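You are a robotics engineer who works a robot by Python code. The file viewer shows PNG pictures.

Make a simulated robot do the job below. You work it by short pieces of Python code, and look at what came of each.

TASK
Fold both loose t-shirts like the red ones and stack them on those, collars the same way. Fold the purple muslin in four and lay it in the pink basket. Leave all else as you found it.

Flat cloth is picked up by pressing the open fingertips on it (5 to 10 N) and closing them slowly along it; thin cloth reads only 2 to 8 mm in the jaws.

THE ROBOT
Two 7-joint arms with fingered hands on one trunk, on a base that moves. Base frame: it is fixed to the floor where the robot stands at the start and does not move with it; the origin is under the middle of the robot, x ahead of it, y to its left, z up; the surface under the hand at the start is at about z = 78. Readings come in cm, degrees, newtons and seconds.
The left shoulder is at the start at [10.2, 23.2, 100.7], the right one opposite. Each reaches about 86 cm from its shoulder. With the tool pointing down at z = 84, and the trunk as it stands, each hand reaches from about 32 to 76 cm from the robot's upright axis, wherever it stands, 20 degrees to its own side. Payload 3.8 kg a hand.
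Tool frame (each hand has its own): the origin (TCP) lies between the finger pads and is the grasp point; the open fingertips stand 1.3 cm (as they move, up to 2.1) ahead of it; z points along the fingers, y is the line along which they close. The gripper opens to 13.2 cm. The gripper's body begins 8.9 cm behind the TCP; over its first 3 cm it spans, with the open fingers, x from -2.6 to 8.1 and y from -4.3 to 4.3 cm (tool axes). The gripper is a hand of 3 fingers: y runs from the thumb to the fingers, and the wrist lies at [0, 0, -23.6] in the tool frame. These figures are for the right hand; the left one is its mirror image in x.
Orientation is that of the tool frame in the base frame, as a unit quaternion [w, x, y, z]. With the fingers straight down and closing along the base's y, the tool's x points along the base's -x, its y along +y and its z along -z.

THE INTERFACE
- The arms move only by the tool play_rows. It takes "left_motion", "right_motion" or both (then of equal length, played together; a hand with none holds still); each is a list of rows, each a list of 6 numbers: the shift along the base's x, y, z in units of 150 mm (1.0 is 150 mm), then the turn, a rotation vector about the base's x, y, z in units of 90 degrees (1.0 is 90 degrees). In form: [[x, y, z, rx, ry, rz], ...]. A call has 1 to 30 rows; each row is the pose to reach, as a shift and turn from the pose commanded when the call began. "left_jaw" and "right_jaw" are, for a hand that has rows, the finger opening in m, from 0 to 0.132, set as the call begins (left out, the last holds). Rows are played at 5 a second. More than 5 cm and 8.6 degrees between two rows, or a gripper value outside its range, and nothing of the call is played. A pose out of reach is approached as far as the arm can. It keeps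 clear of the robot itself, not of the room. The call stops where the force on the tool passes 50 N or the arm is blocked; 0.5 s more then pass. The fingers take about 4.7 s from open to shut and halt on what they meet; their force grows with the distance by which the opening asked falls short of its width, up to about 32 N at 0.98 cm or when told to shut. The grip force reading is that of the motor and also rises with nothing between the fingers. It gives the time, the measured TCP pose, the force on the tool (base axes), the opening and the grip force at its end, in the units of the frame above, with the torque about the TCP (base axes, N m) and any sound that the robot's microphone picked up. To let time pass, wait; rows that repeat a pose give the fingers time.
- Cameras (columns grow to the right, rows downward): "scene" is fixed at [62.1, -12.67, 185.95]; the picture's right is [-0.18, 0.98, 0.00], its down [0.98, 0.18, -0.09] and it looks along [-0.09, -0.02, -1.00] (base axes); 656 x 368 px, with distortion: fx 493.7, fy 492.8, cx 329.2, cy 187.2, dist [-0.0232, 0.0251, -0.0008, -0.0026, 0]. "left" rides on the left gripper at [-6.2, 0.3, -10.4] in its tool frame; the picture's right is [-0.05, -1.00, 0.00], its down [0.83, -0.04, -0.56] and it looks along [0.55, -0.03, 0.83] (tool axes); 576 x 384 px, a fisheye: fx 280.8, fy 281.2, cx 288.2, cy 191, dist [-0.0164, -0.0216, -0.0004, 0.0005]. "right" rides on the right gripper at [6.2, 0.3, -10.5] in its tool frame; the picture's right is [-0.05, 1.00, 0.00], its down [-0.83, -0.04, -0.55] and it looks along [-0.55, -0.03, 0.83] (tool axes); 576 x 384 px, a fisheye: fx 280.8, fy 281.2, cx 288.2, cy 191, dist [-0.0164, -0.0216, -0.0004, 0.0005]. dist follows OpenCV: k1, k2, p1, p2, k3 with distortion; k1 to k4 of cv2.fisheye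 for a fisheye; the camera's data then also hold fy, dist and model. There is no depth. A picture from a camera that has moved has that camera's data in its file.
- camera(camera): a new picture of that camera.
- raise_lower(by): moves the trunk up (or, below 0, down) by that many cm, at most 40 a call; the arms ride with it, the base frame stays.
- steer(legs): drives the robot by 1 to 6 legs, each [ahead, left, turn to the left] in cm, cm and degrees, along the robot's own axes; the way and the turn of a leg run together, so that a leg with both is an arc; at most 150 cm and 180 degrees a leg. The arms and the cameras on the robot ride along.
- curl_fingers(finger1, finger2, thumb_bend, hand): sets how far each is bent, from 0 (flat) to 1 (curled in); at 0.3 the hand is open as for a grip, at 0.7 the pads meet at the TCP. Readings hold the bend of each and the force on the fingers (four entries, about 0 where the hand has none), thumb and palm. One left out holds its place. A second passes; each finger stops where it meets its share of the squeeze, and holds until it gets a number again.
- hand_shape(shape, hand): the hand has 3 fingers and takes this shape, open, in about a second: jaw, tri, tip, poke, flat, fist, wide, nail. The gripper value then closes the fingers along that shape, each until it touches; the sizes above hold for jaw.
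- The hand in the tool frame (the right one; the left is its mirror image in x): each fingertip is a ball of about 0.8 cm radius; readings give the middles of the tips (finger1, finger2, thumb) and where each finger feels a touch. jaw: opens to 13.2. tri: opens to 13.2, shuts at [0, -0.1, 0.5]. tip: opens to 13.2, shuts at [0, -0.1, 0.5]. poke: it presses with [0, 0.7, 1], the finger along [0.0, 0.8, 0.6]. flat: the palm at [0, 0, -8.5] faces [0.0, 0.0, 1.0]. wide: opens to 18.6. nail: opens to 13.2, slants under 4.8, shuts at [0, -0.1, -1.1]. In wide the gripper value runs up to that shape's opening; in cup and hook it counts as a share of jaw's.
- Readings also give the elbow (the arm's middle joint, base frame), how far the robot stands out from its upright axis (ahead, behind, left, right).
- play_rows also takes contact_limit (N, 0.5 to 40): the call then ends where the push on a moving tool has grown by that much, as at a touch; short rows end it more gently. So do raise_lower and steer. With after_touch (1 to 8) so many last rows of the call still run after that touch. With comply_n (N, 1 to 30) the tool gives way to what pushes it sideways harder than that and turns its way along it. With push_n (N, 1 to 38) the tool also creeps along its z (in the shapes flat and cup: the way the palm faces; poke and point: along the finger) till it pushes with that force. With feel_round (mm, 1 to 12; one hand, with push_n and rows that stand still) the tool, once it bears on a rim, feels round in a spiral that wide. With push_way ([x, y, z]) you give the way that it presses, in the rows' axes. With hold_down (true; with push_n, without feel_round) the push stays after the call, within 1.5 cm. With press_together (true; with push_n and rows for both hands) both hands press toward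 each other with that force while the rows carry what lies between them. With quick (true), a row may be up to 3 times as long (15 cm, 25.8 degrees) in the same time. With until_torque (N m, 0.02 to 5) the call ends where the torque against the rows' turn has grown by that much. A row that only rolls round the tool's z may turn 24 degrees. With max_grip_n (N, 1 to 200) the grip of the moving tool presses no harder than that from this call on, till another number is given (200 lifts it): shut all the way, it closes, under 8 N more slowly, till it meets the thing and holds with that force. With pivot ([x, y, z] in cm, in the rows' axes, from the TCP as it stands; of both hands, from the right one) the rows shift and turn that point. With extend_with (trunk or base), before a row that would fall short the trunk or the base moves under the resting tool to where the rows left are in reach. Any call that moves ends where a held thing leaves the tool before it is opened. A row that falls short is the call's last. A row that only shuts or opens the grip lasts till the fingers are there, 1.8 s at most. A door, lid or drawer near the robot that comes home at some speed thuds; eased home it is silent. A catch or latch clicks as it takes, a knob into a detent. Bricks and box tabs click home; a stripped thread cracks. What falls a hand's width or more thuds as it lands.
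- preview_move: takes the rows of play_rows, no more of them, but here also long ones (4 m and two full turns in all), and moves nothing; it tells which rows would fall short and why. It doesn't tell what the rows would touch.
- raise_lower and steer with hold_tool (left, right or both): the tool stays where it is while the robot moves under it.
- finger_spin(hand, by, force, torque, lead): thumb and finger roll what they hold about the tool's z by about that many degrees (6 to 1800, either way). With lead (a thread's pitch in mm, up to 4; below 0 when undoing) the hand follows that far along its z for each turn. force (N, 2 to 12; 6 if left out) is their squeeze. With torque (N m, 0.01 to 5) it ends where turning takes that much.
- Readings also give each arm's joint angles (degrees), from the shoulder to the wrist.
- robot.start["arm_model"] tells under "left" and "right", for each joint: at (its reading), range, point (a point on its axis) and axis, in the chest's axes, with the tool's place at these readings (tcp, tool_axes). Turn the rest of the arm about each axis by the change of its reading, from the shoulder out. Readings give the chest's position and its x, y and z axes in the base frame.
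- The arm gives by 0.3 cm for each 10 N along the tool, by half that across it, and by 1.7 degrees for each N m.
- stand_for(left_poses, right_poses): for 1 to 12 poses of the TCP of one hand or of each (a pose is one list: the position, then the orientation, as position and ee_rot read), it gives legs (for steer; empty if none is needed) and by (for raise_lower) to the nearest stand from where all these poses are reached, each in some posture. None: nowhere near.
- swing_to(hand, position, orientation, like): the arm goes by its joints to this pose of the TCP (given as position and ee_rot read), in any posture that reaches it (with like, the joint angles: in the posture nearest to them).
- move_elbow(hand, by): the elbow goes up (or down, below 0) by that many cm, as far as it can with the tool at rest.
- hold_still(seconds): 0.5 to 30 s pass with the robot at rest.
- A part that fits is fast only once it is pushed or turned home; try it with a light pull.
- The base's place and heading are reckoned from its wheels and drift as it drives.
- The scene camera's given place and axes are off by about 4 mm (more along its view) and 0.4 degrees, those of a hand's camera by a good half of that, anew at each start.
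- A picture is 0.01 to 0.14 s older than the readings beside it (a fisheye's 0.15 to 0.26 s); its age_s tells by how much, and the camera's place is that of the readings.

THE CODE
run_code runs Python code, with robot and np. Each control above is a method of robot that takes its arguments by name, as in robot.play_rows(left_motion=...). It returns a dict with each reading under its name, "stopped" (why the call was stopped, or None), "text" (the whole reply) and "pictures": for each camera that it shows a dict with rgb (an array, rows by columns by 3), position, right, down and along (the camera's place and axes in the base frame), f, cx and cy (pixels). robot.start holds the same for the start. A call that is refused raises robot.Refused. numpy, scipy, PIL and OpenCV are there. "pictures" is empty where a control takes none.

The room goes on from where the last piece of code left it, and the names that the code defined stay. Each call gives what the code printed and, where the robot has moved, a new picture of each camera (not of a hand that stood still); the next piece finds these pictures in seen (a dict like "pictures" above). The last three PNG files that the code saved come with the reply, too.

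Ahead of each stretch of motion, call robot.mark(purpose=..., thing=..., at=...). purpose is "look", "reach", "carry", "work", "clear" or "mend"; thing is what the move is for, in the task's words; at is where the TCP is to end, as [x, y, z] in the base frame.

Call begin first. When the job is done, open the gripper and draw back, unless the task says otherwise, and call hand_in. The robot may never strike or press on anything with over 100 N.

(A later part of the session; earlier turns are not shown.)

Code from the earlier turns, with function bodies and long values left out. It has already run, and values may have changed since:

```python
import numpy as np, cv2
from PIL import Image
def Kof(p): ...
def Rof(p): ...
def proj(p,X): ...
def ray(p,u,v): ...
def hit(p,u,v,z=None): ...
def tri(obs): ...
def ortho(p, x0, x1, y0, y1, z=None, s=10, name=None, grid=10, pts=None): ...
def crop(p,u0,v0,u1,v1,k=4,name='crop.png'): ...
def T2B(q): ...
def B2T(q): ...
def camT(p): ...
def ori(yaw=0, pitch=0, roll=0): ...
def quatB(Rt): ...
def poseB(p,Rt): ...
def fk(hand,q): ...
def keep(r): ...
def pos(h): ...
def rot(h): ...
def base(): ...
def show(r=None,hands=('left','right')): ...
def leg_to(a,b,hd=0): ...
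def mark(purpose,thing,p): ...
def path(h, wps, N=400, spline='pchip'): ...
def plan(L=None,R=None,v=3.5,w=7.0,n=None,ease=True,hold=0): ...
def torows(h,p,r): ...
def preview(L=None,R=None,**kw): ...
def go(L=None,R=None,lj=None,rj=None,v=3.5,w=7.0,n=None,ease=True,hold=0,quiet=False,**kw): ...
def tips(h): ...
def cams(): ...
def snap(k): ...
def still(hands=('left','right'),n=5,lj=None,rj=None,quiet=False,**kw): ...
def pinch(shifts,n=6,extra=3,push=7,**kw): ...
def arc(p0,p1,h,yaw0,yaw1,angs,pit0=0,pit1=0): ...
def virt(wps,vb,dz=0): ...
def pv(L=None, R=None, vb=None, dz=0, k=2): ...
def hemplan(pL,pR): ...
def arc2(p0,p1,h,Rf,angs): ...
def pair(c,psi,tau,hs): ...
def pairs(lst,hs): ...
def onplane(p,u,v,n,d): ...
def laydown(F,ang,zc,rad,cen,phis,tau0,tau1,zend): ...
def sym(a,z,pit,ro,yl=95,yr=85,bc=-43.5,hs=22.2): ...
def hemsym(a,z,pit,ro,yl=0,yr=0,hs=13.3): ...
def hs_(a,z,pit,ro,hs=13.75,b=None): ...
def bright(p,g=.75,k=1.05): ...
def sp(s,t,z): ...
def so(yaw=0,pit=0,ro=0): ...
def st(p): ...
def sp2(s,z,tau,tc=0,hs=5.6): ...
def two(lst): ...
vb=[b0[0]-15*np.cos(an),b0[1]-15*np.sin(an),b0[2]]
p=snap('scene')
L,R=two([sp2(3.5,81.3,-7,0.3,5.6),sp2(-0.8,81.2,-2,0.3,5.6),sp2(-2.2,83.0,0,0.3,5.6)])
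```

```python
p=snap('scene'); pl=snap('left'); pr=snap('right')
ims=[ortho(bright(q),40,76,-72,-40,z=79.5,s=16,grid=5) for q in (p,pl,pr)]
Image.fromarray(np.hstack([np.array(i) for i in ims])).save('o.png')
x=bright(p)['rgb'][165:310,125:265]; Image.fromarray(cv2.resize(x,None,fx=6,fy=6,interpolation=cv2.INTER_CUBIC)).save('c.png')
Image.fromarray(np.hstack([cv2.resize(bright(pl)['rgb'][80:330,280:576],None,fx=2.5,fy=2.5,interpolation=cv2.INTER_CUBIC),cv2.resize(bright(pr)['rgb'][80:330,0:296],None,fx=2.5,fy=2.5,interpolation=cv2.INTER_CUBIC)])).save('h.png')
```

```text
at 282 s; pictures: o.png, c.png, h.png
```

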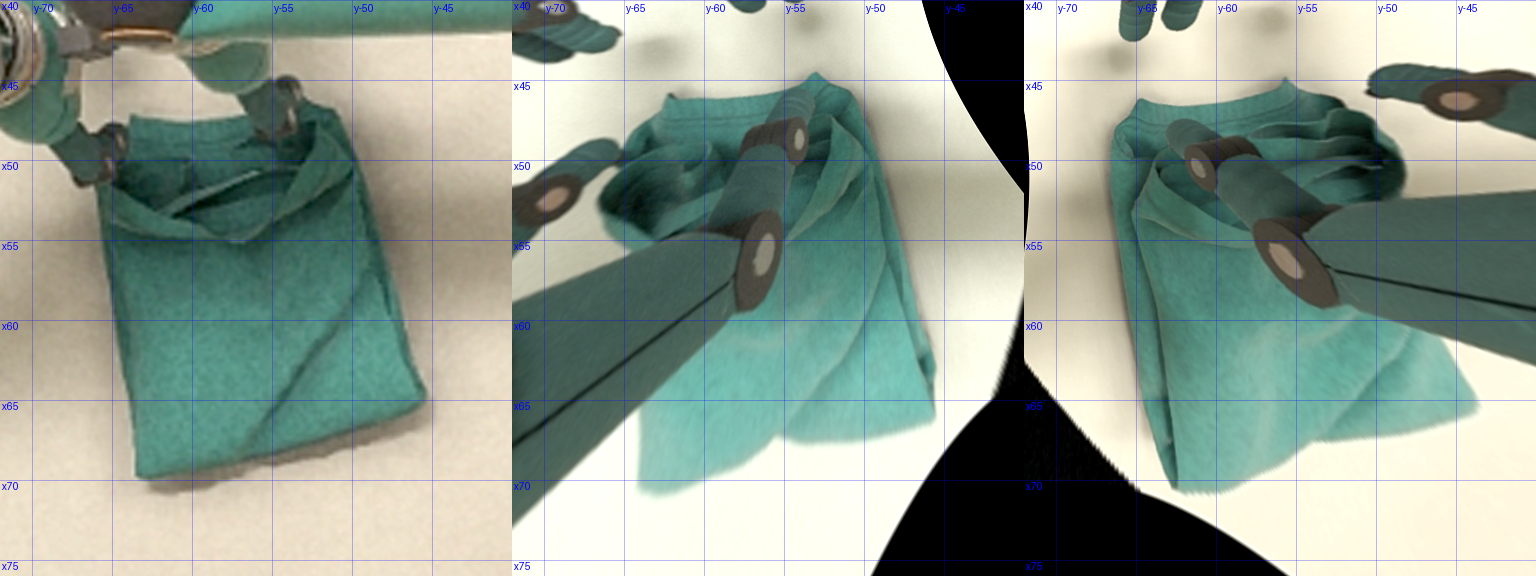

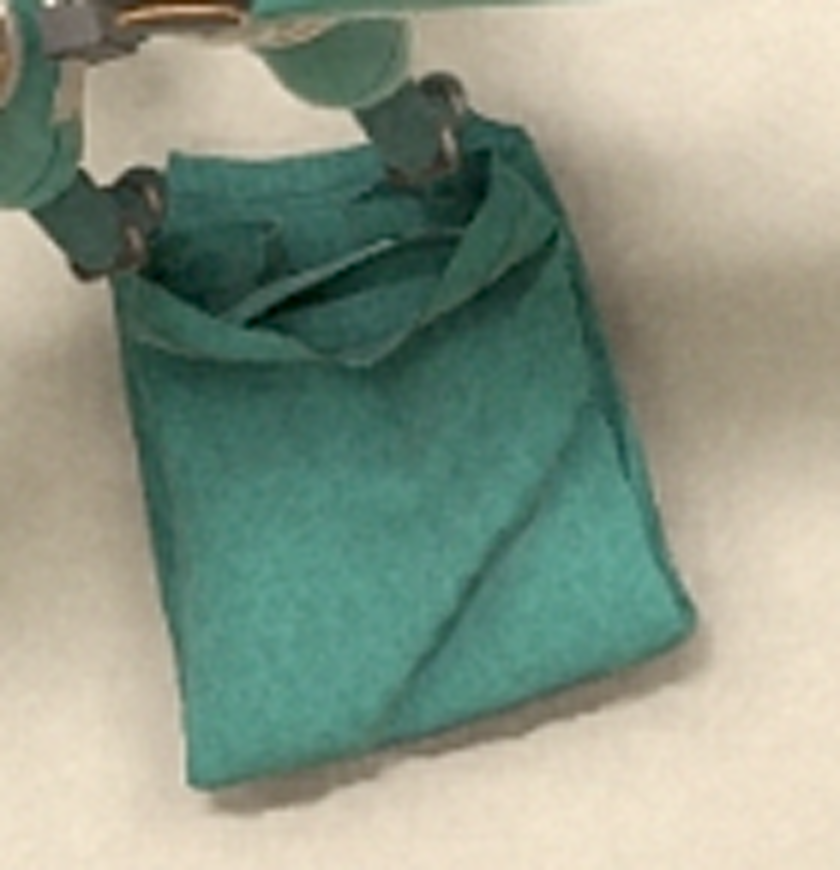

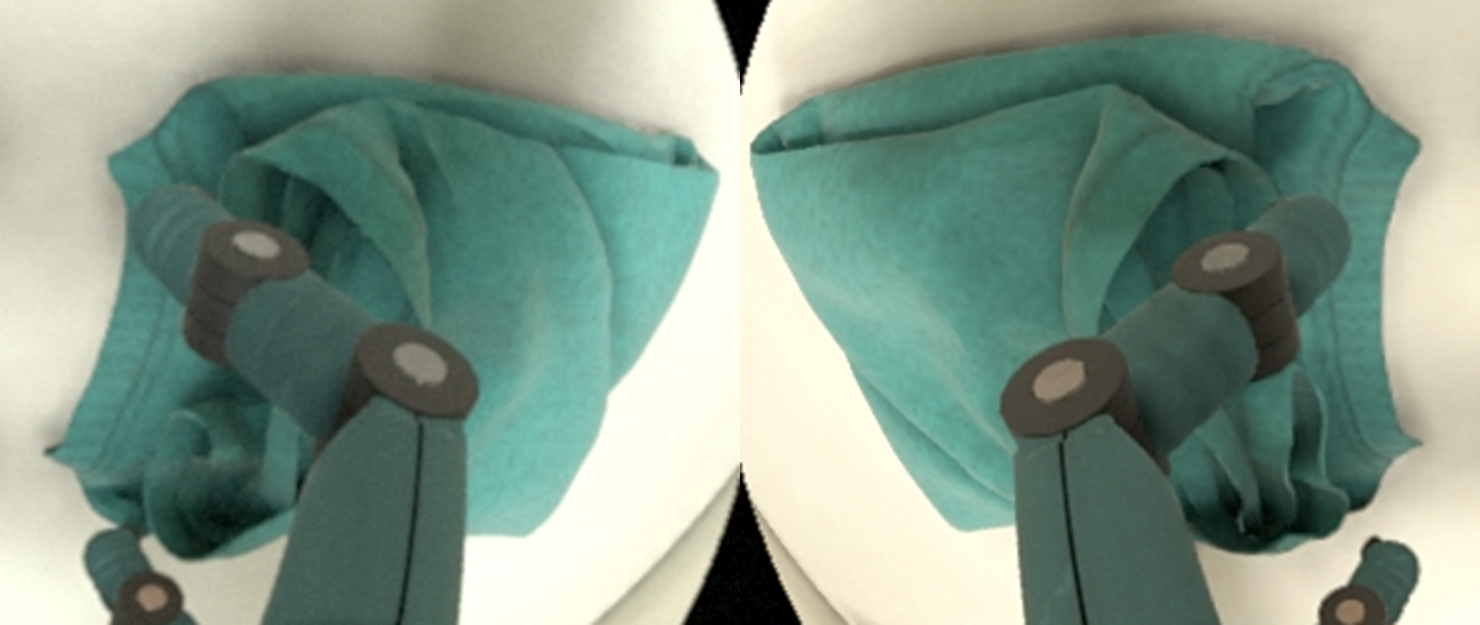

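```python
def cs(u,v): return (u/6+125-0.4,v/6+165-0.4)
def cl(u,v): return (u/2.5+280-0.3,v/2.5+80-0.3)
def cr(u,v): return ((u-740)/2.5-0.3,v/2.5+80-0.3)
def T(*a):
    x=tri(list(a)); return x
for nm,a in [('fold corner left',[(p,*cs(694,622)),(pl,*cl(718,175)),(pr,*cr(962,528))]),
          ('fold corner right',[(p,*cs(192,785)),(pl,*cl(530,536)),(pr,*cr(752,152))]),
          ('lip left corner',[(p,*cs(495,150)),(pl,*cl(243,152))]),
          ('lip left back',[(p,*cs(556,222)),(pl,*cl(385,100))]),
          ('lip right back',[(p,*cs(122,320)),(pr,*cr(1108,86))]),
          ('lip apex',[(p,*cs(368,365)),(pl,*cl(430,325)),(pr,*cr(1072,340))]),
          ('neck tip R',[(p,*cs(171,152)),(pl,*cl(48,452)),(pr,*cr(1419,147))]),
          ('neck tip L',[(pl,*cl(109,159)),(pr,*cr(1421,443))])]:
    x=T(*a); print(nm,x); 
    q=x[0] if isinstance(x,tuple) else x
    print('    st',st(q))
```

```text
fold corner left [ 64.43834555 -45.42839496  80.26236225]
    st [20.73784672  9.16859336]
fold corner right [ 69.45169952 -63.08378273  80.19506239]
    st [21.77905938 -9.15522479]
lip left corner [ 47.55265493 -52.1589122   79.098131  ]
    st [2.79060137 6.28366805]
lip left back [ 50.26915567 -49.80932904  79.4538018 ]
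    st [5.95422566 7.98407936]
lip right back [ 53.15508039 -65.45567823  79.99988849]
    st [ 5.35750264 -7.91500005]
lip apex [ 55.75119249 -56.32955942  78.71227891]
    st [9.88189309 0.42500796]
neck tip R [ 46.56264113 -64.14621166  77.80750013]
    st [-0.79051806 -5.1989736 ]
neck tip L [ 44.79166967 -53.74543822  77.73639959]
    st [-0.24998036  5.33764099]
at 282 s; pictures: none, as the robot has not moved
```

```python
def sp3(s,z,tau,tc=0.05,hs=5.6,ang=14.0): return pair(sp(s,tc,z),90+ang,tau,hs)
mark('reach','teal t-shirt',sp(20.25,0.05,80))
L,R=two([sp2(0,86,2,0.3),sp3(10,87.5,8),sp3(18.5,85.8,14),sp3(20.25,82.6,15)])
x=pv(L,R)
if 'fall short' not in x['text']:
    r=go(L=L,R=R,lj=4.3,rj=4.3,v=3.2)
    pl=snap('left'); pr=snap('right'); p=snap('scene')
    ims=[ortho(bright(q),44,76,-72,-40,z=79.8,s=16,grid=5,pts=list(tips('left'))+list(tips('right'))) for q in (p,pl,pr)]
    Image.fromarray(np.hstack([np.array(i) for i in ims])).save('o.png')
    print(tips('left'),tips('right'))
```

```text
None | every row is in reach
t 284.8 stopped: None base [  9.1 -63.1   8.5] chest [ 24.5 -58.8 114. ]
  left [ 64.64 -49.07  82.58] z-axis [-0.25 -0.07 -0.97] y-axis [-0.94 -0.23  0.26] F [ 0.5 -0.2 -0.5] open 4.3 grip 0.0 q [94.7, 21.6, -64.6, 41.0, -93.2, 96.5, 43.4] elb [ 43. -35. 108.]
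  right [ 67.29 -59.85  82.64] z-axis [-0.25 -0.07 -0.97] y-axis [-0.94 -0.23  0.26] F [-0.2  0.   0.5] open 4.27 grip 0.0 q [98.8, 15.6, -69.5, 28.5, 88.2, -96.5, -152.4] elb [ 49. -76. 109.]
[[ 61.48721681 -48.59343058  82.86179685]
 [ 62.15471981 -50.91125911  82.84728363]
 [ 67.48495689 -48.41766486  81.38829073]] [[ 64.66405786 -61.69337239  82.95925996]
 [ 64.11795586 -59.46977468  82.86823347]
 [ 70.01478088 -59.19417664  81.46480895]]
at 285 s; pictures: scene, right, left, o.png
```

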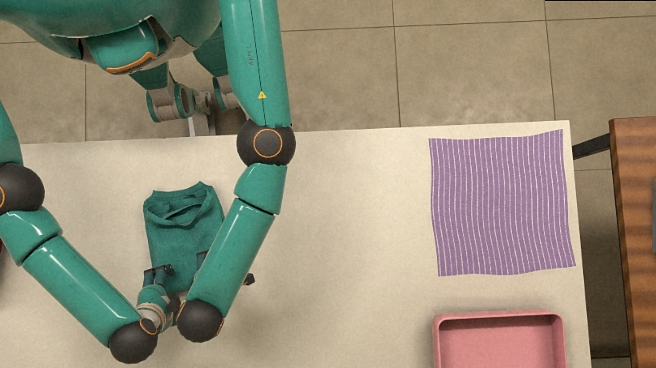

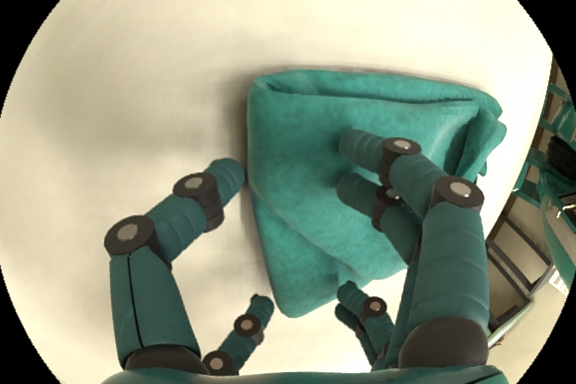

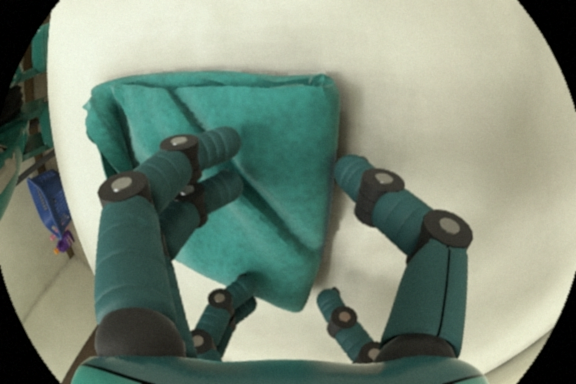

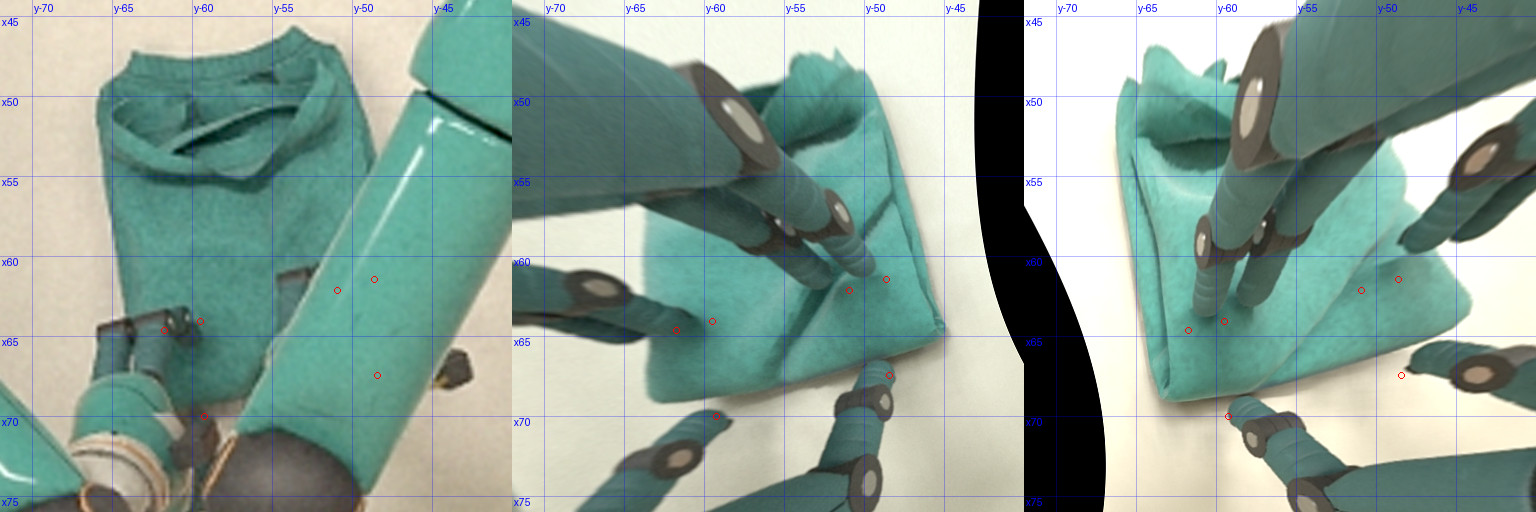

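```python
L,R=two([sp3(20.3,80.6,15)]); r=go(L=L,R=R,n=3,quiet=True)
r=still(n=6,push_n=5,push_way=[0,0,-1])
an=np.radians(14); d=np.array([-1.3*np.cos(an),-1.3*np.sin(an),-0.35])
if max(pos('left')[2],pos('right')[2])<80.5:
    r=pinch({'left':d,'right':d},n=7,extra=3,push=5,push_way=[0,0,-1])
```

```text
t 287.8 stopped: None base [  9.1 -63.1   8.5] chest [ 24.4 -58.9 114. ]
  left [ 64.74 -48.91  79.8 ] z-axis [-0.24 -0.06 -0.97] y-axis [-0.94 -0.24  0.25] F [0.8 1.8 6.5] open 4.3 grip 0.0 q [93.3, 19.5, -65.9, 37.5, -94.4, 93.7, 41.9] elb [ 43. -36. 107.]
  right [ 67.49 -59.83  80.09] z-axis [-0.25 -0.06 -0.97] y-axis [-0.94 -0.24  0.26] F [-0.1 -0.8  6.8] open 4.23 grip 0.2 q [98.4, 9.9, -69.7, 16.9, 86.9, -94.0, -159.1] elb [ 48. -73. 108.]
t 290.2 stopped: None base [  9.1 -63.1   8.5] chest [ 24.5 -58.9 114. ]
  left [ 63.38 -49.32  79.54] z-axis [-0.25 -0.06 -0.97] y-axis [-0.94 -0.24  0.26] F [-0.1 -0.2  4.8] open 0.88 grip 32.1 q [91.5, 22.2, -65.7, 44.9, -94.0, 93.9, 46.0] elb [ 43. -35. 106.]
  right [ 66.08 -60.2   80.01] z-axis [-0.25 -0.06 -0.96] y-axis [-0.94 -0.24  0.26] F [-0.6  0.5  4.1] open 0.38 grip 32.3 q [95.1, 17.5, -69.1, 34.8, 86.9, -94.7, -149.6] elb [ 49. -77. 108.]
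left [[-1.25, 1.13, 0.35], [1.24, 0.97, 0.37], [-0.08, -1.05, 0.33]] [0.1, 0.0, 0.0, 0.0, 0.0, 0.0]
right [[1.2, 1.08, 0.52], [-1.27, 0.94, 0.47], [0.04, -1.12, 0.4]] [0.1, 0.1, 0.1, 0.0, 0.0, 0.0]
at 290 s; pictures: scene, right, left
```

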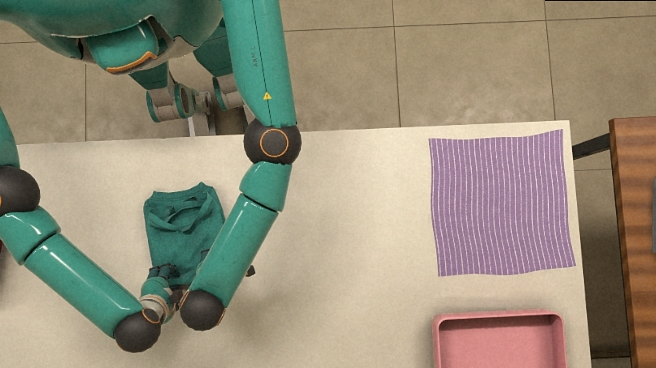

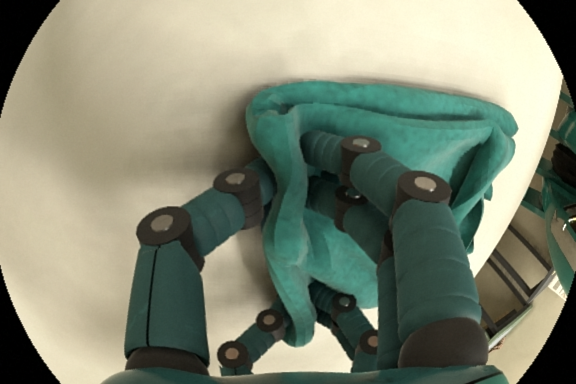

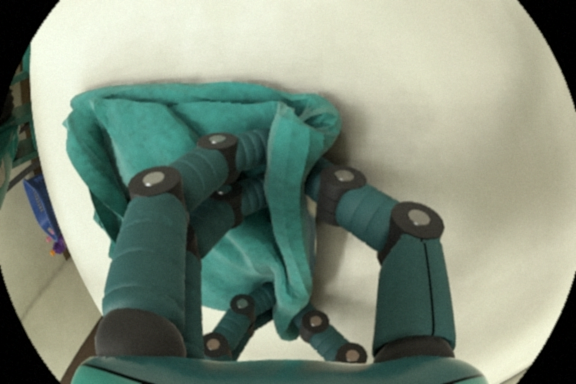

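```python
F=(46.3,-103.2)
mark('carry','teal t-shirt',[F[0]+1.5,F[1]-0.3,87])
L,R=pairs([(sp(18.3,0.05,84),104,11),(sp(17.5,0.05,92),103,2),(sp(20.5,-0.1,101),100.5,-9),([72.0,-53.6,107.5],97.7,-18)],5.6)
x=pv(L,R)
if 'fall short' not in x['text']:
    r=go(L=L,R=R,v=2.8)
    pl=snap('left'); pr=snap('right'); p=snap('scene')
    x=bright(p)['rgb'][150:368,60:300]; Image.fromarray(cv2.resize(x,None,fx=4,fy=4,interpolation=cv2.INTER_CUBIC)).save('c.png')
```

```text
None | every row is in reach
t 294.0 stopped: None base [  9.1 -63.1   8.5] chest [ 24.6 -58.8 113.9]
  left [ 71.26 -47.96 107.28] z-axis [ 0.31  0.04 -0.95] y-axis [-0.94 -0.13 -0.31] F [ 0.2 -0.1 -0.8] open 0.8 grip 31.9 q [112.6, 37.1, -60.9, 67.0, -102.4, 96.3, 51.8] elb [ 43. -30. 121.]
  right [ 72.81 -59.18 107.3 ] z-axis [ 0.31  0.04 -0.95] y-axis [-0.94 -0.12 -0.31] F [-0.2  0.  -0.5] open 0.38 grip 32.6 q [112.8, 36.7, -61.0, 67.2, 77.2, -96.6, -125.9] elb [ 51. -85. 121.]
at 295 s; pictures: scene, right, left, c.png
```

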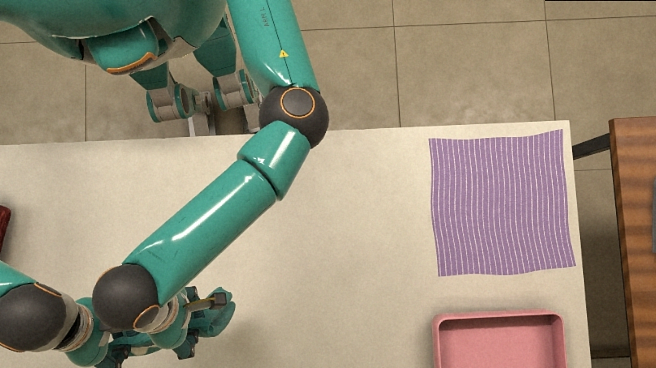

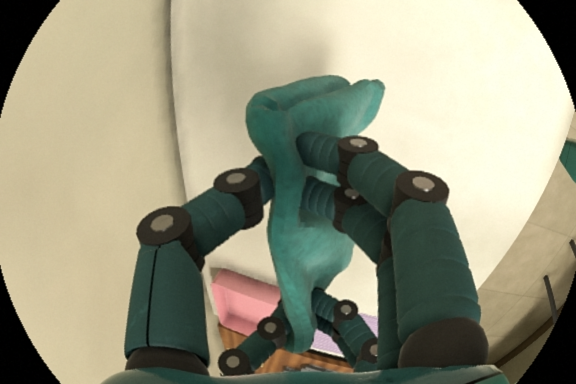

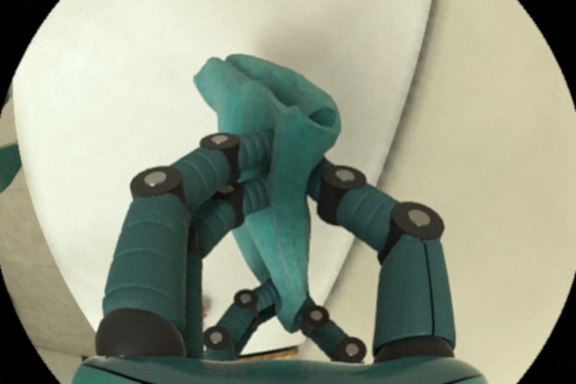

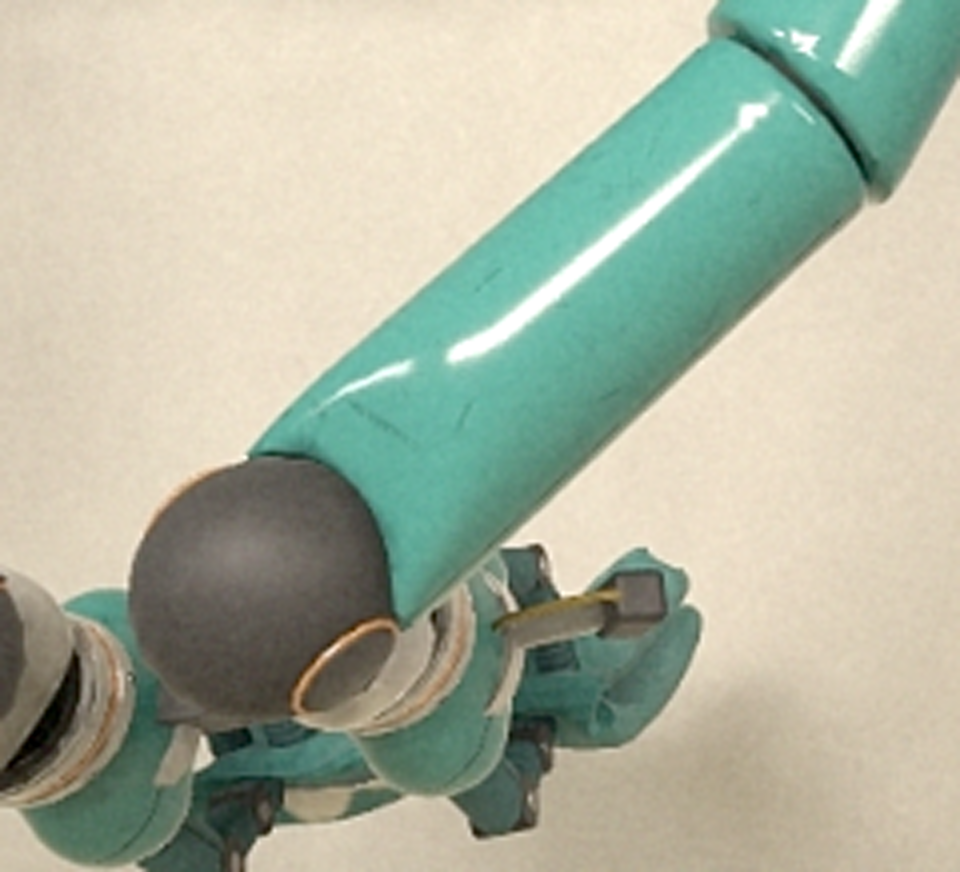

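```python
r=keep(robot.steer(legs=[leg_to(5.5,-96.9,-9.5)])); show()
pl=snap('left'); pr=snap('right'); p=snap('scene')
ims=[ortho(bright(q),36,80,-122,-84,z=82.5,s=13,grid=5) for q in (p,pl,pr)]
Image.fromarray(np.hstack([np.array(i) for i in ims])).save('o.png')
Image.fromarray(np.hstack([cv2.resize(bright(pl)['rgb'][20:330,60:400],None,fx=2.3,fy=2.3,interpolation=cv2.INTER_CUBIC),cv2.resize(bright(pr)['rgb'][20:330,176:516],None,fx=2.3,fy=2.3,interpolation=cv2.INTER_CUBIC)])).save('h.png')
```

```text
t 298.4 stopped: None base [  5.6 -97.2 -10. ] chest [ 28.9 -93.3 113.9]
  left [  69.43 -102.31  107.26] z-axis [ 0.31 -0.05 -0.95] y-axis [-0.93  0.18 -0.31] F [ 0.5 -0.2 -0.5] open 0.8 grip 32.2 q [112.6, 37.1, -60.9, 67.0, -102.4, 96.3, 52.0] elb [ 48. -76. 121.]
  right [  67.32 -113.44  107.21] z-axis [ 0.31 -0.06 -0.95] y-axis [-0.93  0.18 -0.31] F [-0.5  0.2 -0.7] open 0.38 grip 32.0 q [112.7, 36.7, -61.0, 67.3, 77.2, -96.6, -125.9] elb [  38. -131.  121.]
at 300 s; pictures: scene, right, left, o.png, h.png
```

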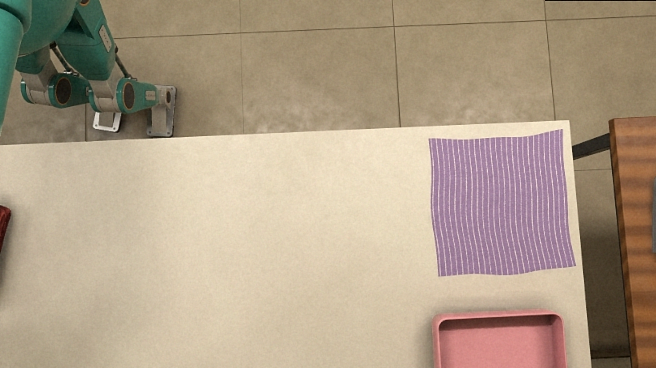

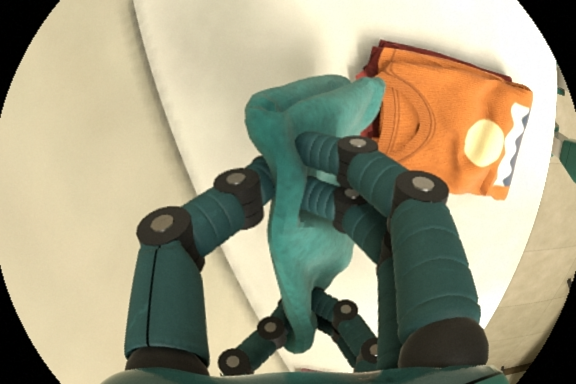

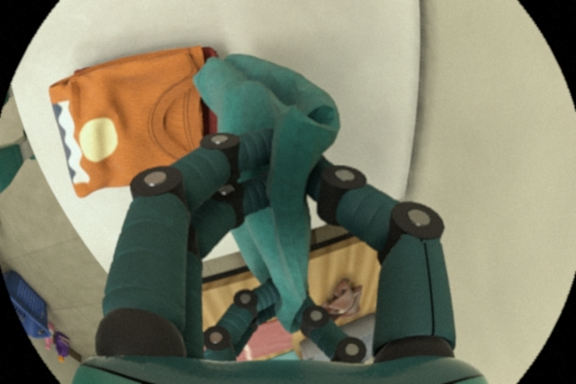

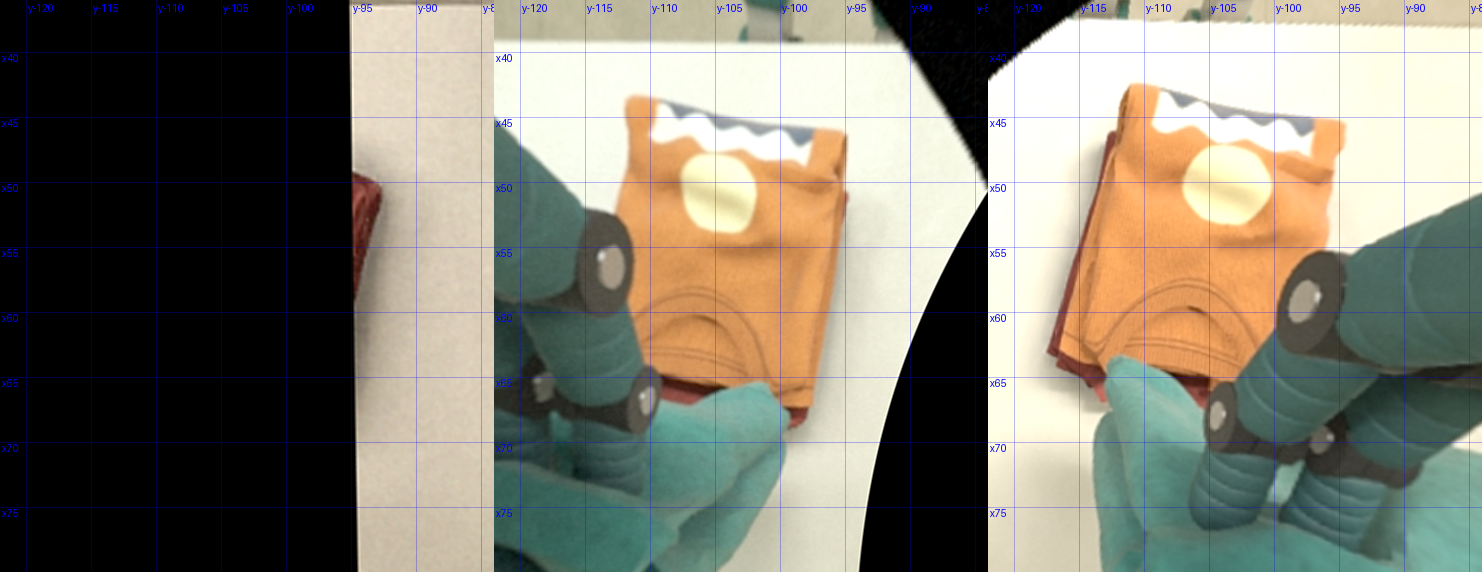

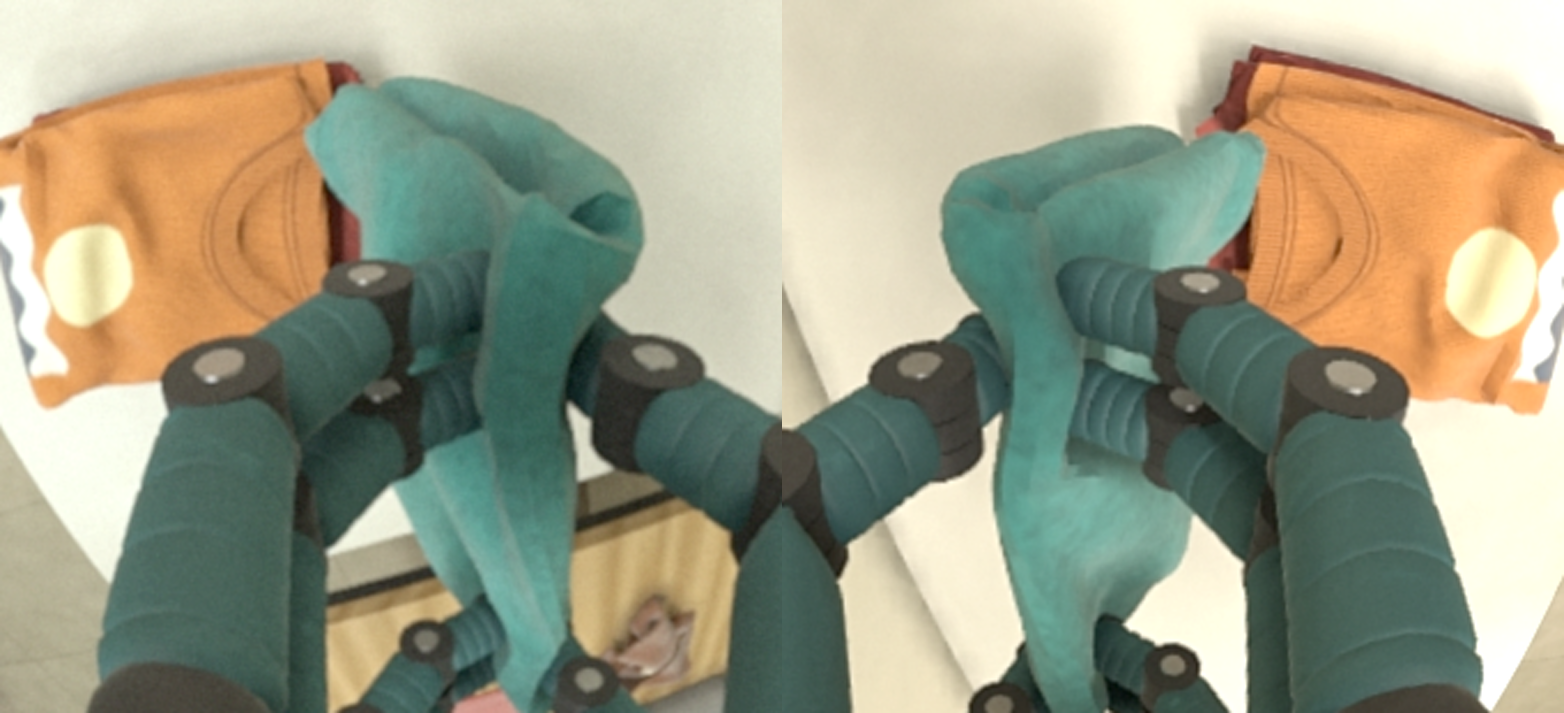

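```python
def cl(u,v): return (u/2.3+60-0.28,v/2.3+20-0.28)
def cr(u,v): return ((u-782)/2.3+176-0.28,v/2.3+20-0.28)
for nm,a in [('fold L',[(pl,51,87.5),(pr,503,199)]),('fold R',[(pl,79.5,196.5),(pr,531.5,91)]),
  ('sun',[(pl,*cl(88,276)),(pr,*cr(1492,284))]),('neck v',[(pl,*cl(237,235)),(pr,*cr(1341,240))]),('neck seam',[(pl,*cl(203,235)),(pr,*cr(1378,240))])]:
    print(nm,tri(a))
print('orange shoulder L',hit(pl,*cl(327,61),82.0),'red',hit(pl,*cl(355,66),80.5))
print('orange shoulder R',hit(pr,*cr(1257,65),81.8),'red',hit(pr,*cr(1235,63),80.5),hit(pr,*cr(1253,47),79.3))
for z in (86,88,90):
    print(z,'teal bottom L: hem',hit(pl,*cl(345,87),z),'collar',hit(pl,*cl(400,78),z),' R: hem',hit(pr,*cr(1250,135),z),'collar',hit(pr,*cr(1165,128),z))
print(pl['position'],pr['position'])
```

```text
fold L [ 46.43275409 -95.18532921  82.99113273]
fold R [  43.60178132 -111.40808961   83.2725637 ]
sun [  51.14357688 -104.41654694   83.99033214]
neck v [  59.75806088 -106.05210936   81.09577744]
neck seam [  57.46999692 -105.6496095    80.11522148]
orange shoulder L [ 67.39991453 -97.81110565  82.        ] red [ 68.8534272  -98.60112387  80.5       ]
orange shoulder R [  63.03854352 -116.38137181   81.8       ] red [  64.24360352 -116.52345403   80.5       ] [  63.10737062 -117.28404343   79.3       ]
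86 teal bottom L: hem [ 67.92448178 -99.01471155  86.        ] collar [ 70.53690329 -99.22614006  86.        ]  R: hem [  63.86573181 -113.30636263   86.        ] collar [  67.8962492  -114.08223434   86.        ]
88 teal bottom L: hem [ 67.86698978 -98.78459552  88.        ] collar [ 70.31135588 -98.98242296  88.        ]  R: hem [  63.78694931 -113.65752611   88.        ] collar [  67.55818607 -114.38348648   88.        ]
90 teal bottom L: hem [ 67.80949779 -98.55447948  90.        ] collar [ 70.08580846 -98.73870587  90.        ]  R: hem [  63.70816681 -114.00868959   90.        ] collar [  67.22012295 -114.68473862   90.        ]
[ 67.03076876 -95.4375578  117.09      ] [  62.64105789 -118.76519889  117.09      ]
at 300 s; pictures: none, as the robot has not moved
```

```python
F=(46.9,-103.5); ANG=-11.3
lst=laydown(F,ANG,82.3,20.3,21.7,[-2,12,25,40,55,68,77],-14,-45,87.0)
nn=np.array([-np.sin(np.radians(ANG)),np.cos(np.radians(ANG)),0])
lat=[-1.1,-1.05,-0.9,-0.65,-0.4,-0.15,0]
lst=[(c+nn*l,ps-0.8,t) for (c,ps,t),l in zip(lst,lat)]
for x in lst: print(np.round(x[0],1),x[1],round(x[2],1))
L,R=pairs(lst,5.6); x=pv(L,R)
if 'fall short' not in x['text']:
    r=go(L=L[:6],R=R[:6],v=2.0)
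    pl=snap('left'); pr=snap('right'); p=snap('scene')
    ims=[ortho(bright(q),36,80,-122,-84,z=82.5,s=13,grid=5) for q in (p,pl,pr)]
    Image.fromarray(np.hstack([np.array(i) for i in ims])).save('o.png')
```

```text
[  68.7 -109.   102.6] 77.9 -14.0
[  63.8 -108.   102.2] 77.9 -18.8
[  59.6 -107.   100.7] 77.9 -24.1
[  55.3 -105.8   97.9] 77.9 -30.1
[  51.8 -104.9   93.9] 77.9 -36.1
[  49.7 -104.2   89.9] 77.9 -41.4
[  48.8 -103.9   87. ] 77.9 -45.0
None | every row is in reach
t 305.6 stopped: None base [  5.6 -97.2  -9.9] chest [ 28.8 -93.3 114. ]
  left [ 50.79 -98.66  89.92] z-axis [ 0.65 -0.14 -0.75] y-axis [-0.73  0.16 -0.66] F [ 0.2  0.2 -0.1] open 0.84 grip 32.1 q [88.8, 45.5, -76.8, 134.8, -144.4, 99.6, 102.9] elb [ 47. -68. 109.]
  right [  48.49 -109.6    90.02] z-axis [ 0.65 -0.14 -0.75] y-axis [-0.73  0.16 -0.66] F [ 0.2 -0.  -0.4] open 0.38 grip 31.2 q [91.5, 41.3, -78.4, 132.7, 37.9, -103.4, -70.8] elb [  36. -136.  109.]
at 307 s; pictures: scene, right, left, o.png
```

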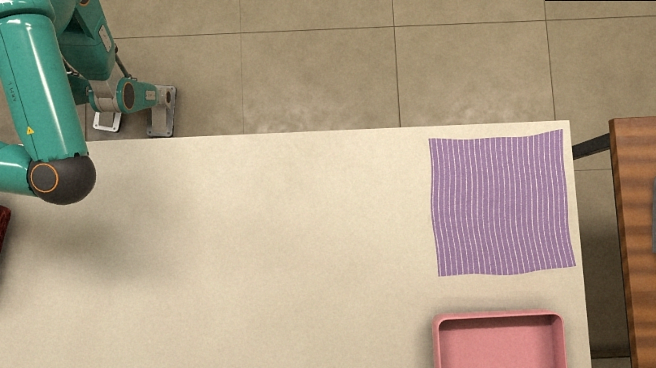

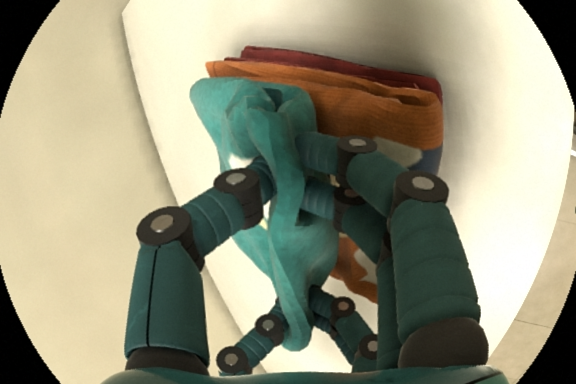

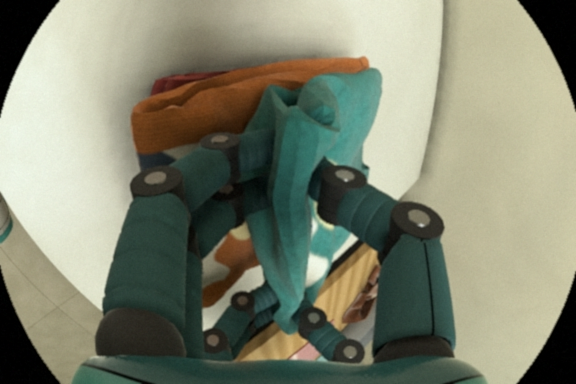

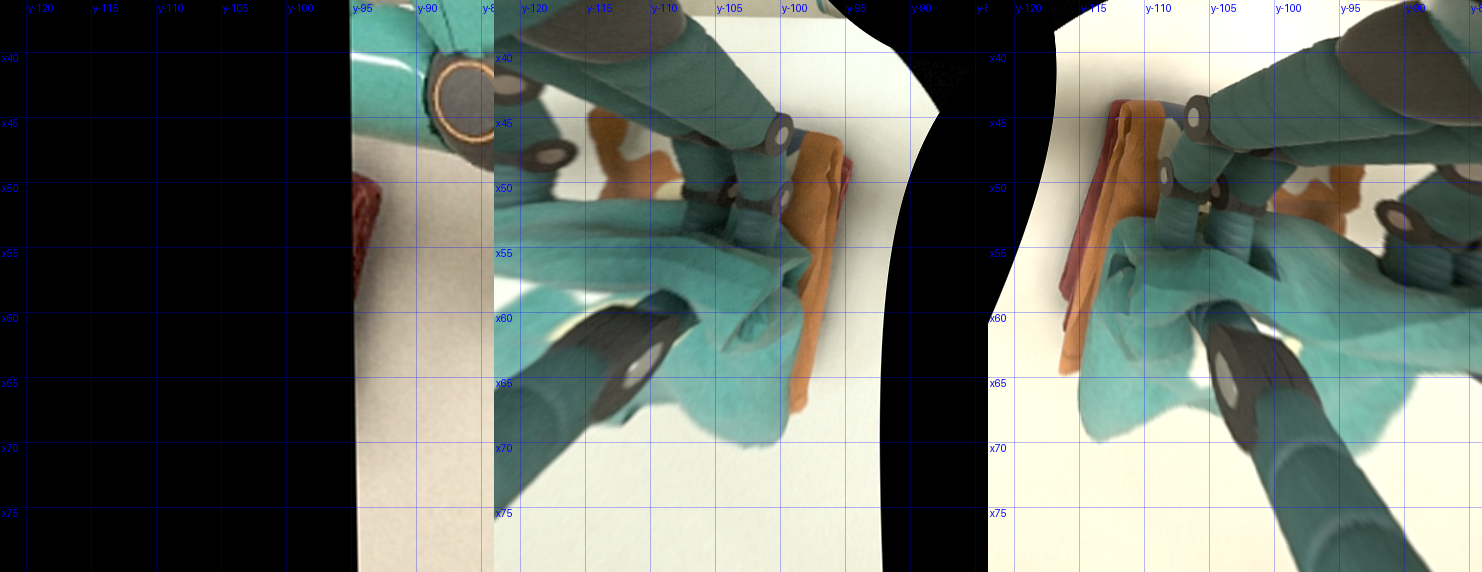

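```python
r=go(L=L[6:],R=R[6:],n=4,contact_limit=3)
pl=snap('left'); pr=snap('right')
Image.fromarray(np.hstack([cv2.resize(bright(pl)['rgb'][20:350,100:420],None,fx=2.4,fy=2.4,interpolation=cv2.INTER_CUBIC),cv2.resize(bright(pr)['rgb'][20:350,156:476],None,fx=2.4,fy=2.4,interpolation=cv2.INTER_CUBIC)])).save('h.png')
```

```text
t 313.1 stopped: None base [  5.6 -97.2  -9.9] chest [ 28.8 -93.2 113.9]
  left [ 49.94 -98.45  87.07] z-axis [ 0.69 -0.15 -0.71] y-axis [-0.69  0.15 -0.7 ] F [ 0.4 -0.2  0.5] open 0.84 grip 32.0 q [86.2, 43.6, -82.9, 135.6, -154.0, 100.6, 106.3] elb [ 47. -68. 107.]
  right [  47.6  -109.34   86.97] z-axis [ 0.69 -0.15 -0.71] y-axis [-0.69  0.14 -0.71] F [ 0.   0.2 -0.3] open 0.42 grip 32.0 q [88.9, 38.4, -84.8, 133.0, 28.4, -105.3, -67.5] elb [  36. -135.  107.]
at 314 s; pictures: scene, right, left, h.png
```

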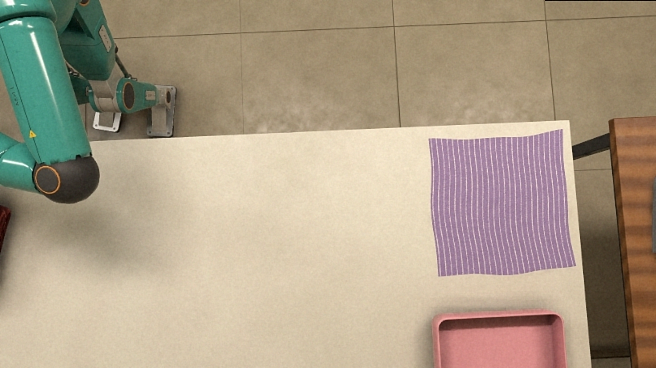

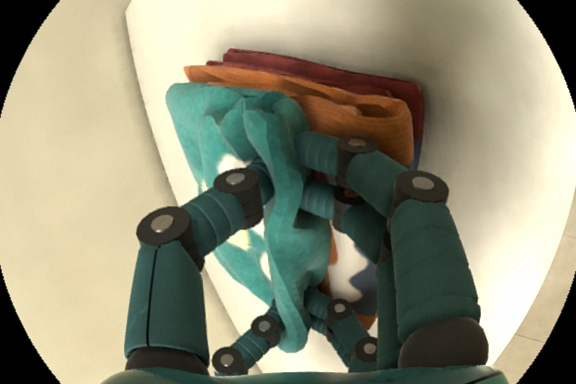

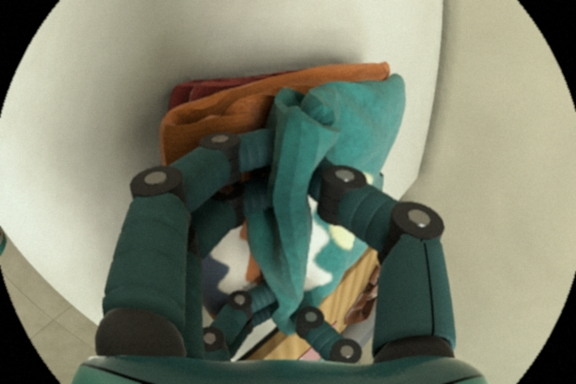

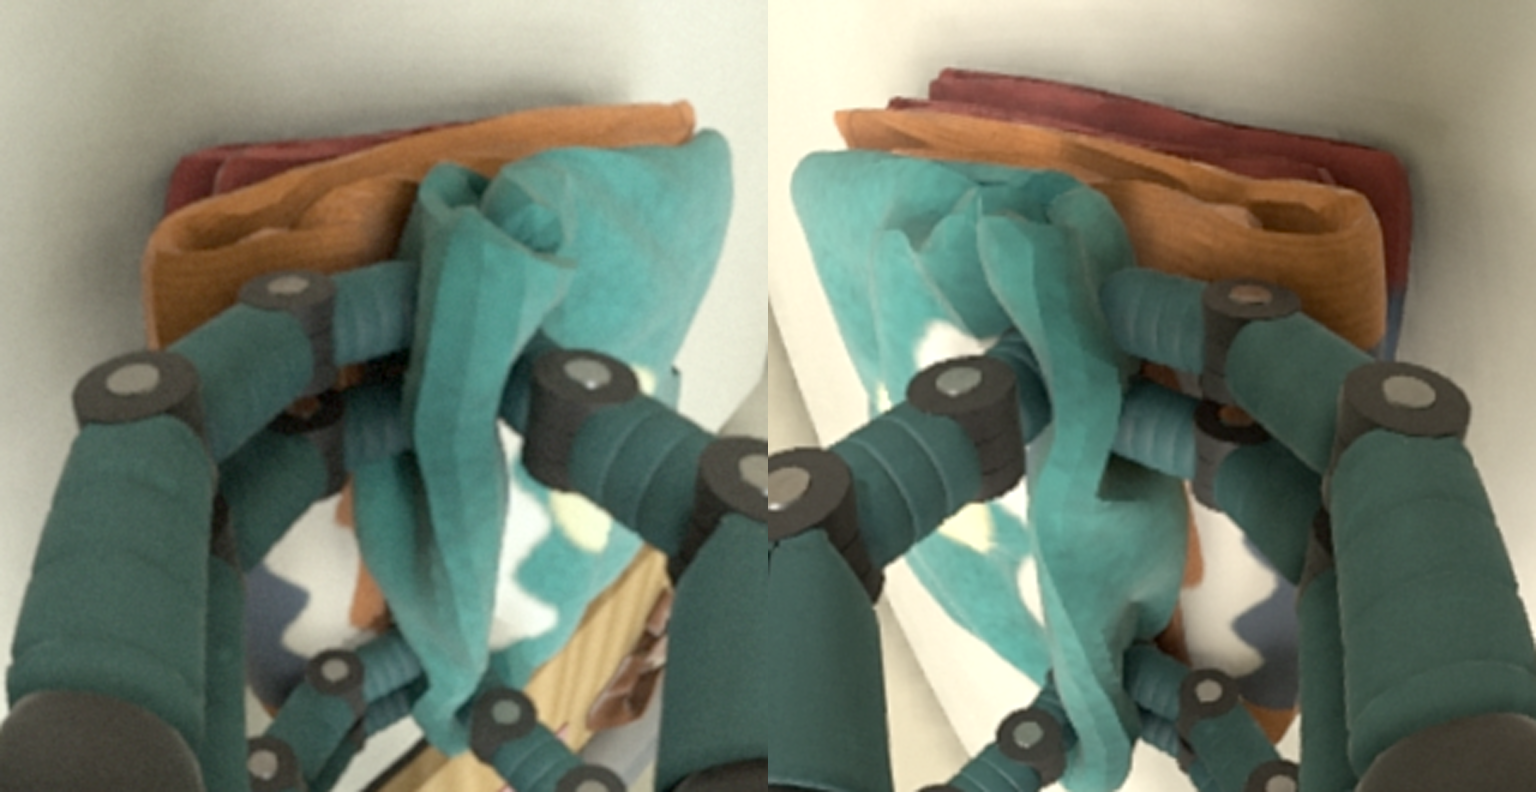

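```python
show()
def cl(u,v): return (u/2.4+100-0.29,v/2.4+20-0.29)
def cr(u,v): return ((u-768)/2.4+156-0.29,v/2.4+20-0.29)
for z in (82,83,84,85):
    print(z,'teal sh L',hit(pl,*cl(722,135),z),'R',hit(pr,*cr(797,162),z),'| orange L',hit(pl,*cl(692,105),z),'R',hit(pr,*cr(836,112),z))
print('nose',tri([(pl,*cl(560,262)),(pr,*cr(1095,785))]),tri([(pl,*cl(445,750)),(pr,*cr(982,222))]))
print('sun',tri([(pl,*cl(580,515)),(pr,*cr(965,525))]))
print(tips('left'),tips('right'))
```

```text
t 313.1 stopped: None base [  5.6 -97.2  -9.9] chest [ 28.8 -93.2 113.9]
  left [ 49.94 -98.45  87.07] z-axis [ 0.69 -0.15 -0.71] y-axis [-0.69  0.15 -0.7 ] F [ 0.4 -0.2  0.5] open 0.84 grip 32.0 q [86.2, 43.6, -82.9, 135.6, -154.0, 100.6, 106.3] elb [ 47. -68. 107.]
  right [  47.6  -109.34   86.97] z-axis [ 0.69 -0.15 -0.71] y-axis [-0.69  0.14 -0.71] F [ 0.   0.2 -0.3] open 0.42 grip 32.0 q [88.9, 38.4, -84.8, 133.0, 28.4, -105.3, -67.5] elb [  36. -135.  107.]
82 teal sh L [  72.17506247 -100.88165869   82.        ] R [  72.71990762 -115.40542914   82.        ] | orange L [ 68.78318878 -98.70194925  82.        ] R [  66.33791741 -116.77465107   82.        ]
83 teal sh L [  69.84435336 -100.05143453   83.        ] R [  69.93157465 -115.273402     83.        ] | orange L [ 66.73095863 -98.05068318  83.        ] R [  64.0752838  -116.52983794   83.        ]
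84 teal sh L [ 67.51364424 -99.22121038  84.        ] R [  67.14324168 -115.14137486   84.        ] | orange L [ 64.67872847 -97.39941711  84.        ] R [  61.81265019 -116.28502481   84.        ]
85 teal sh L [ 65.18293513 -98.39098622  85.        ] R [  64.35490871 -115.00934772   85.        ] | orange L [ 62.62649831 -96.74815103  85.        ] R [  59.55001658 -116.04021168   85.        ]
nose [ 50.18519688 -95.5894001   88.60036883] [  47.63447709 -112.42047369   87.69798321]
sun [  52.86617945 -104.57207362   87.8200445 ]
[[ 49.6897303  -97.1223827   86.07801011]
 [ 49.27882365 -99.46866191  86.14892974]
 [ 50.89375386 -98.67483887  87.61137475]] [[  47.03592813 -110.44099939   86.04082927]
 [  47.55925921 -108.08796145   86.13047895]
 [  48.66728908 -109.51079746   87.54398788]]
at 314 s; pictures: none, as the robot has not moved
```

```python
d=np.array([np.cos(np.radians(ANG)),np.sin(np.radians(ANG)),0])
def C(s,z): return np.array([48.8,-103.9,0])+d*s+np.array([0,0,z])
mark('clear','teal t-shirt',C(-4,100))
L,R=pairs([(C(-0.7,87.8),77.9,-43),(C(-2.9,87.5),77.9,-33),(C(-5.0,87.7),77.9,-25),(C(-6,92),77.9,-18),(C(-2,101),78.5,-12)],5.6)
x=pv(L,R)
if 'fall short' not in x['text']:
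    r=go(L=L[:1],R=R[:1],lj=2.8,rj=2.8,n=5)
    r=go(L=L[1:],R=R[1:],v=2.0,w=5)
    pl=snap('left'); pr=snap('right'); p=snap('scene')
    ims=[ortho(bright(q),36,80,-122,-84,z=84.5,s=15,grid=5) for q in (pl,pr)]
    Image.fromarray(np.hstack([np.array(i) for i in ims])).save('o.png')
```

```text
None | every row is in reach
t 317.0 stopped: None base [  5.6 -97.2  -9.9] chest [ 28.8 -93.2 113.9]
  left [ 49.36 -98.25  87.69] z-axis [ 0.67 -0.14 -0.73] y-axis [-0.71  0.15 -0.68] F [ 0.1  0.1 -0.3] open 2.97 grip 0.0 q [86.6, 44.1, -81.1, 136.7, -150.8, 101.1, 106.1] elb [ 47. -68. 107.]
  right [  46.9  -109.29   87.81] z-axis [ 0.67 -0.15 -0.73] y-axis [-0.71  0.16 -0.68] F [ 0.1 -0.  -0.4] open 2.9 grip 0.0 q [89.3, 38.8, -82.5, 134.2, 32.2, -106.2, -67.5] elb [  36. -135.  107.]
t 320.5 stopped: None base [  5.6 -97.2  -9.9] chest [ 28.8 -93.2 113.9]
  left [ 47.91 -98.06 101.1 ] z-axis [ 0.2  -0.04 -0.98] y-axis [-0.96  0.19 -0.2 ] F [ 0.3 -0.2 -0.1] open 2.97 grip 0.0 q [106.2, 51.2, -61.7, 119.8, -89.4, 97.9, 90.3] elb [ 47. -68. 119.]
  right [  45.68 -108.94  100.98] z-axis [ 0.2  -0.05 -0.98] y-axis [-0.96  0.2  -0.21] F [-0.3 -0.1 -0.1] open 2.9 grip 0.0 q [106.2, 47.5, -61.1, 118.7, 89.6, -100.3, -84.4] elb [  36. -137.  119.]
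at 320 s; pictures: scene, right, left, o.png
```

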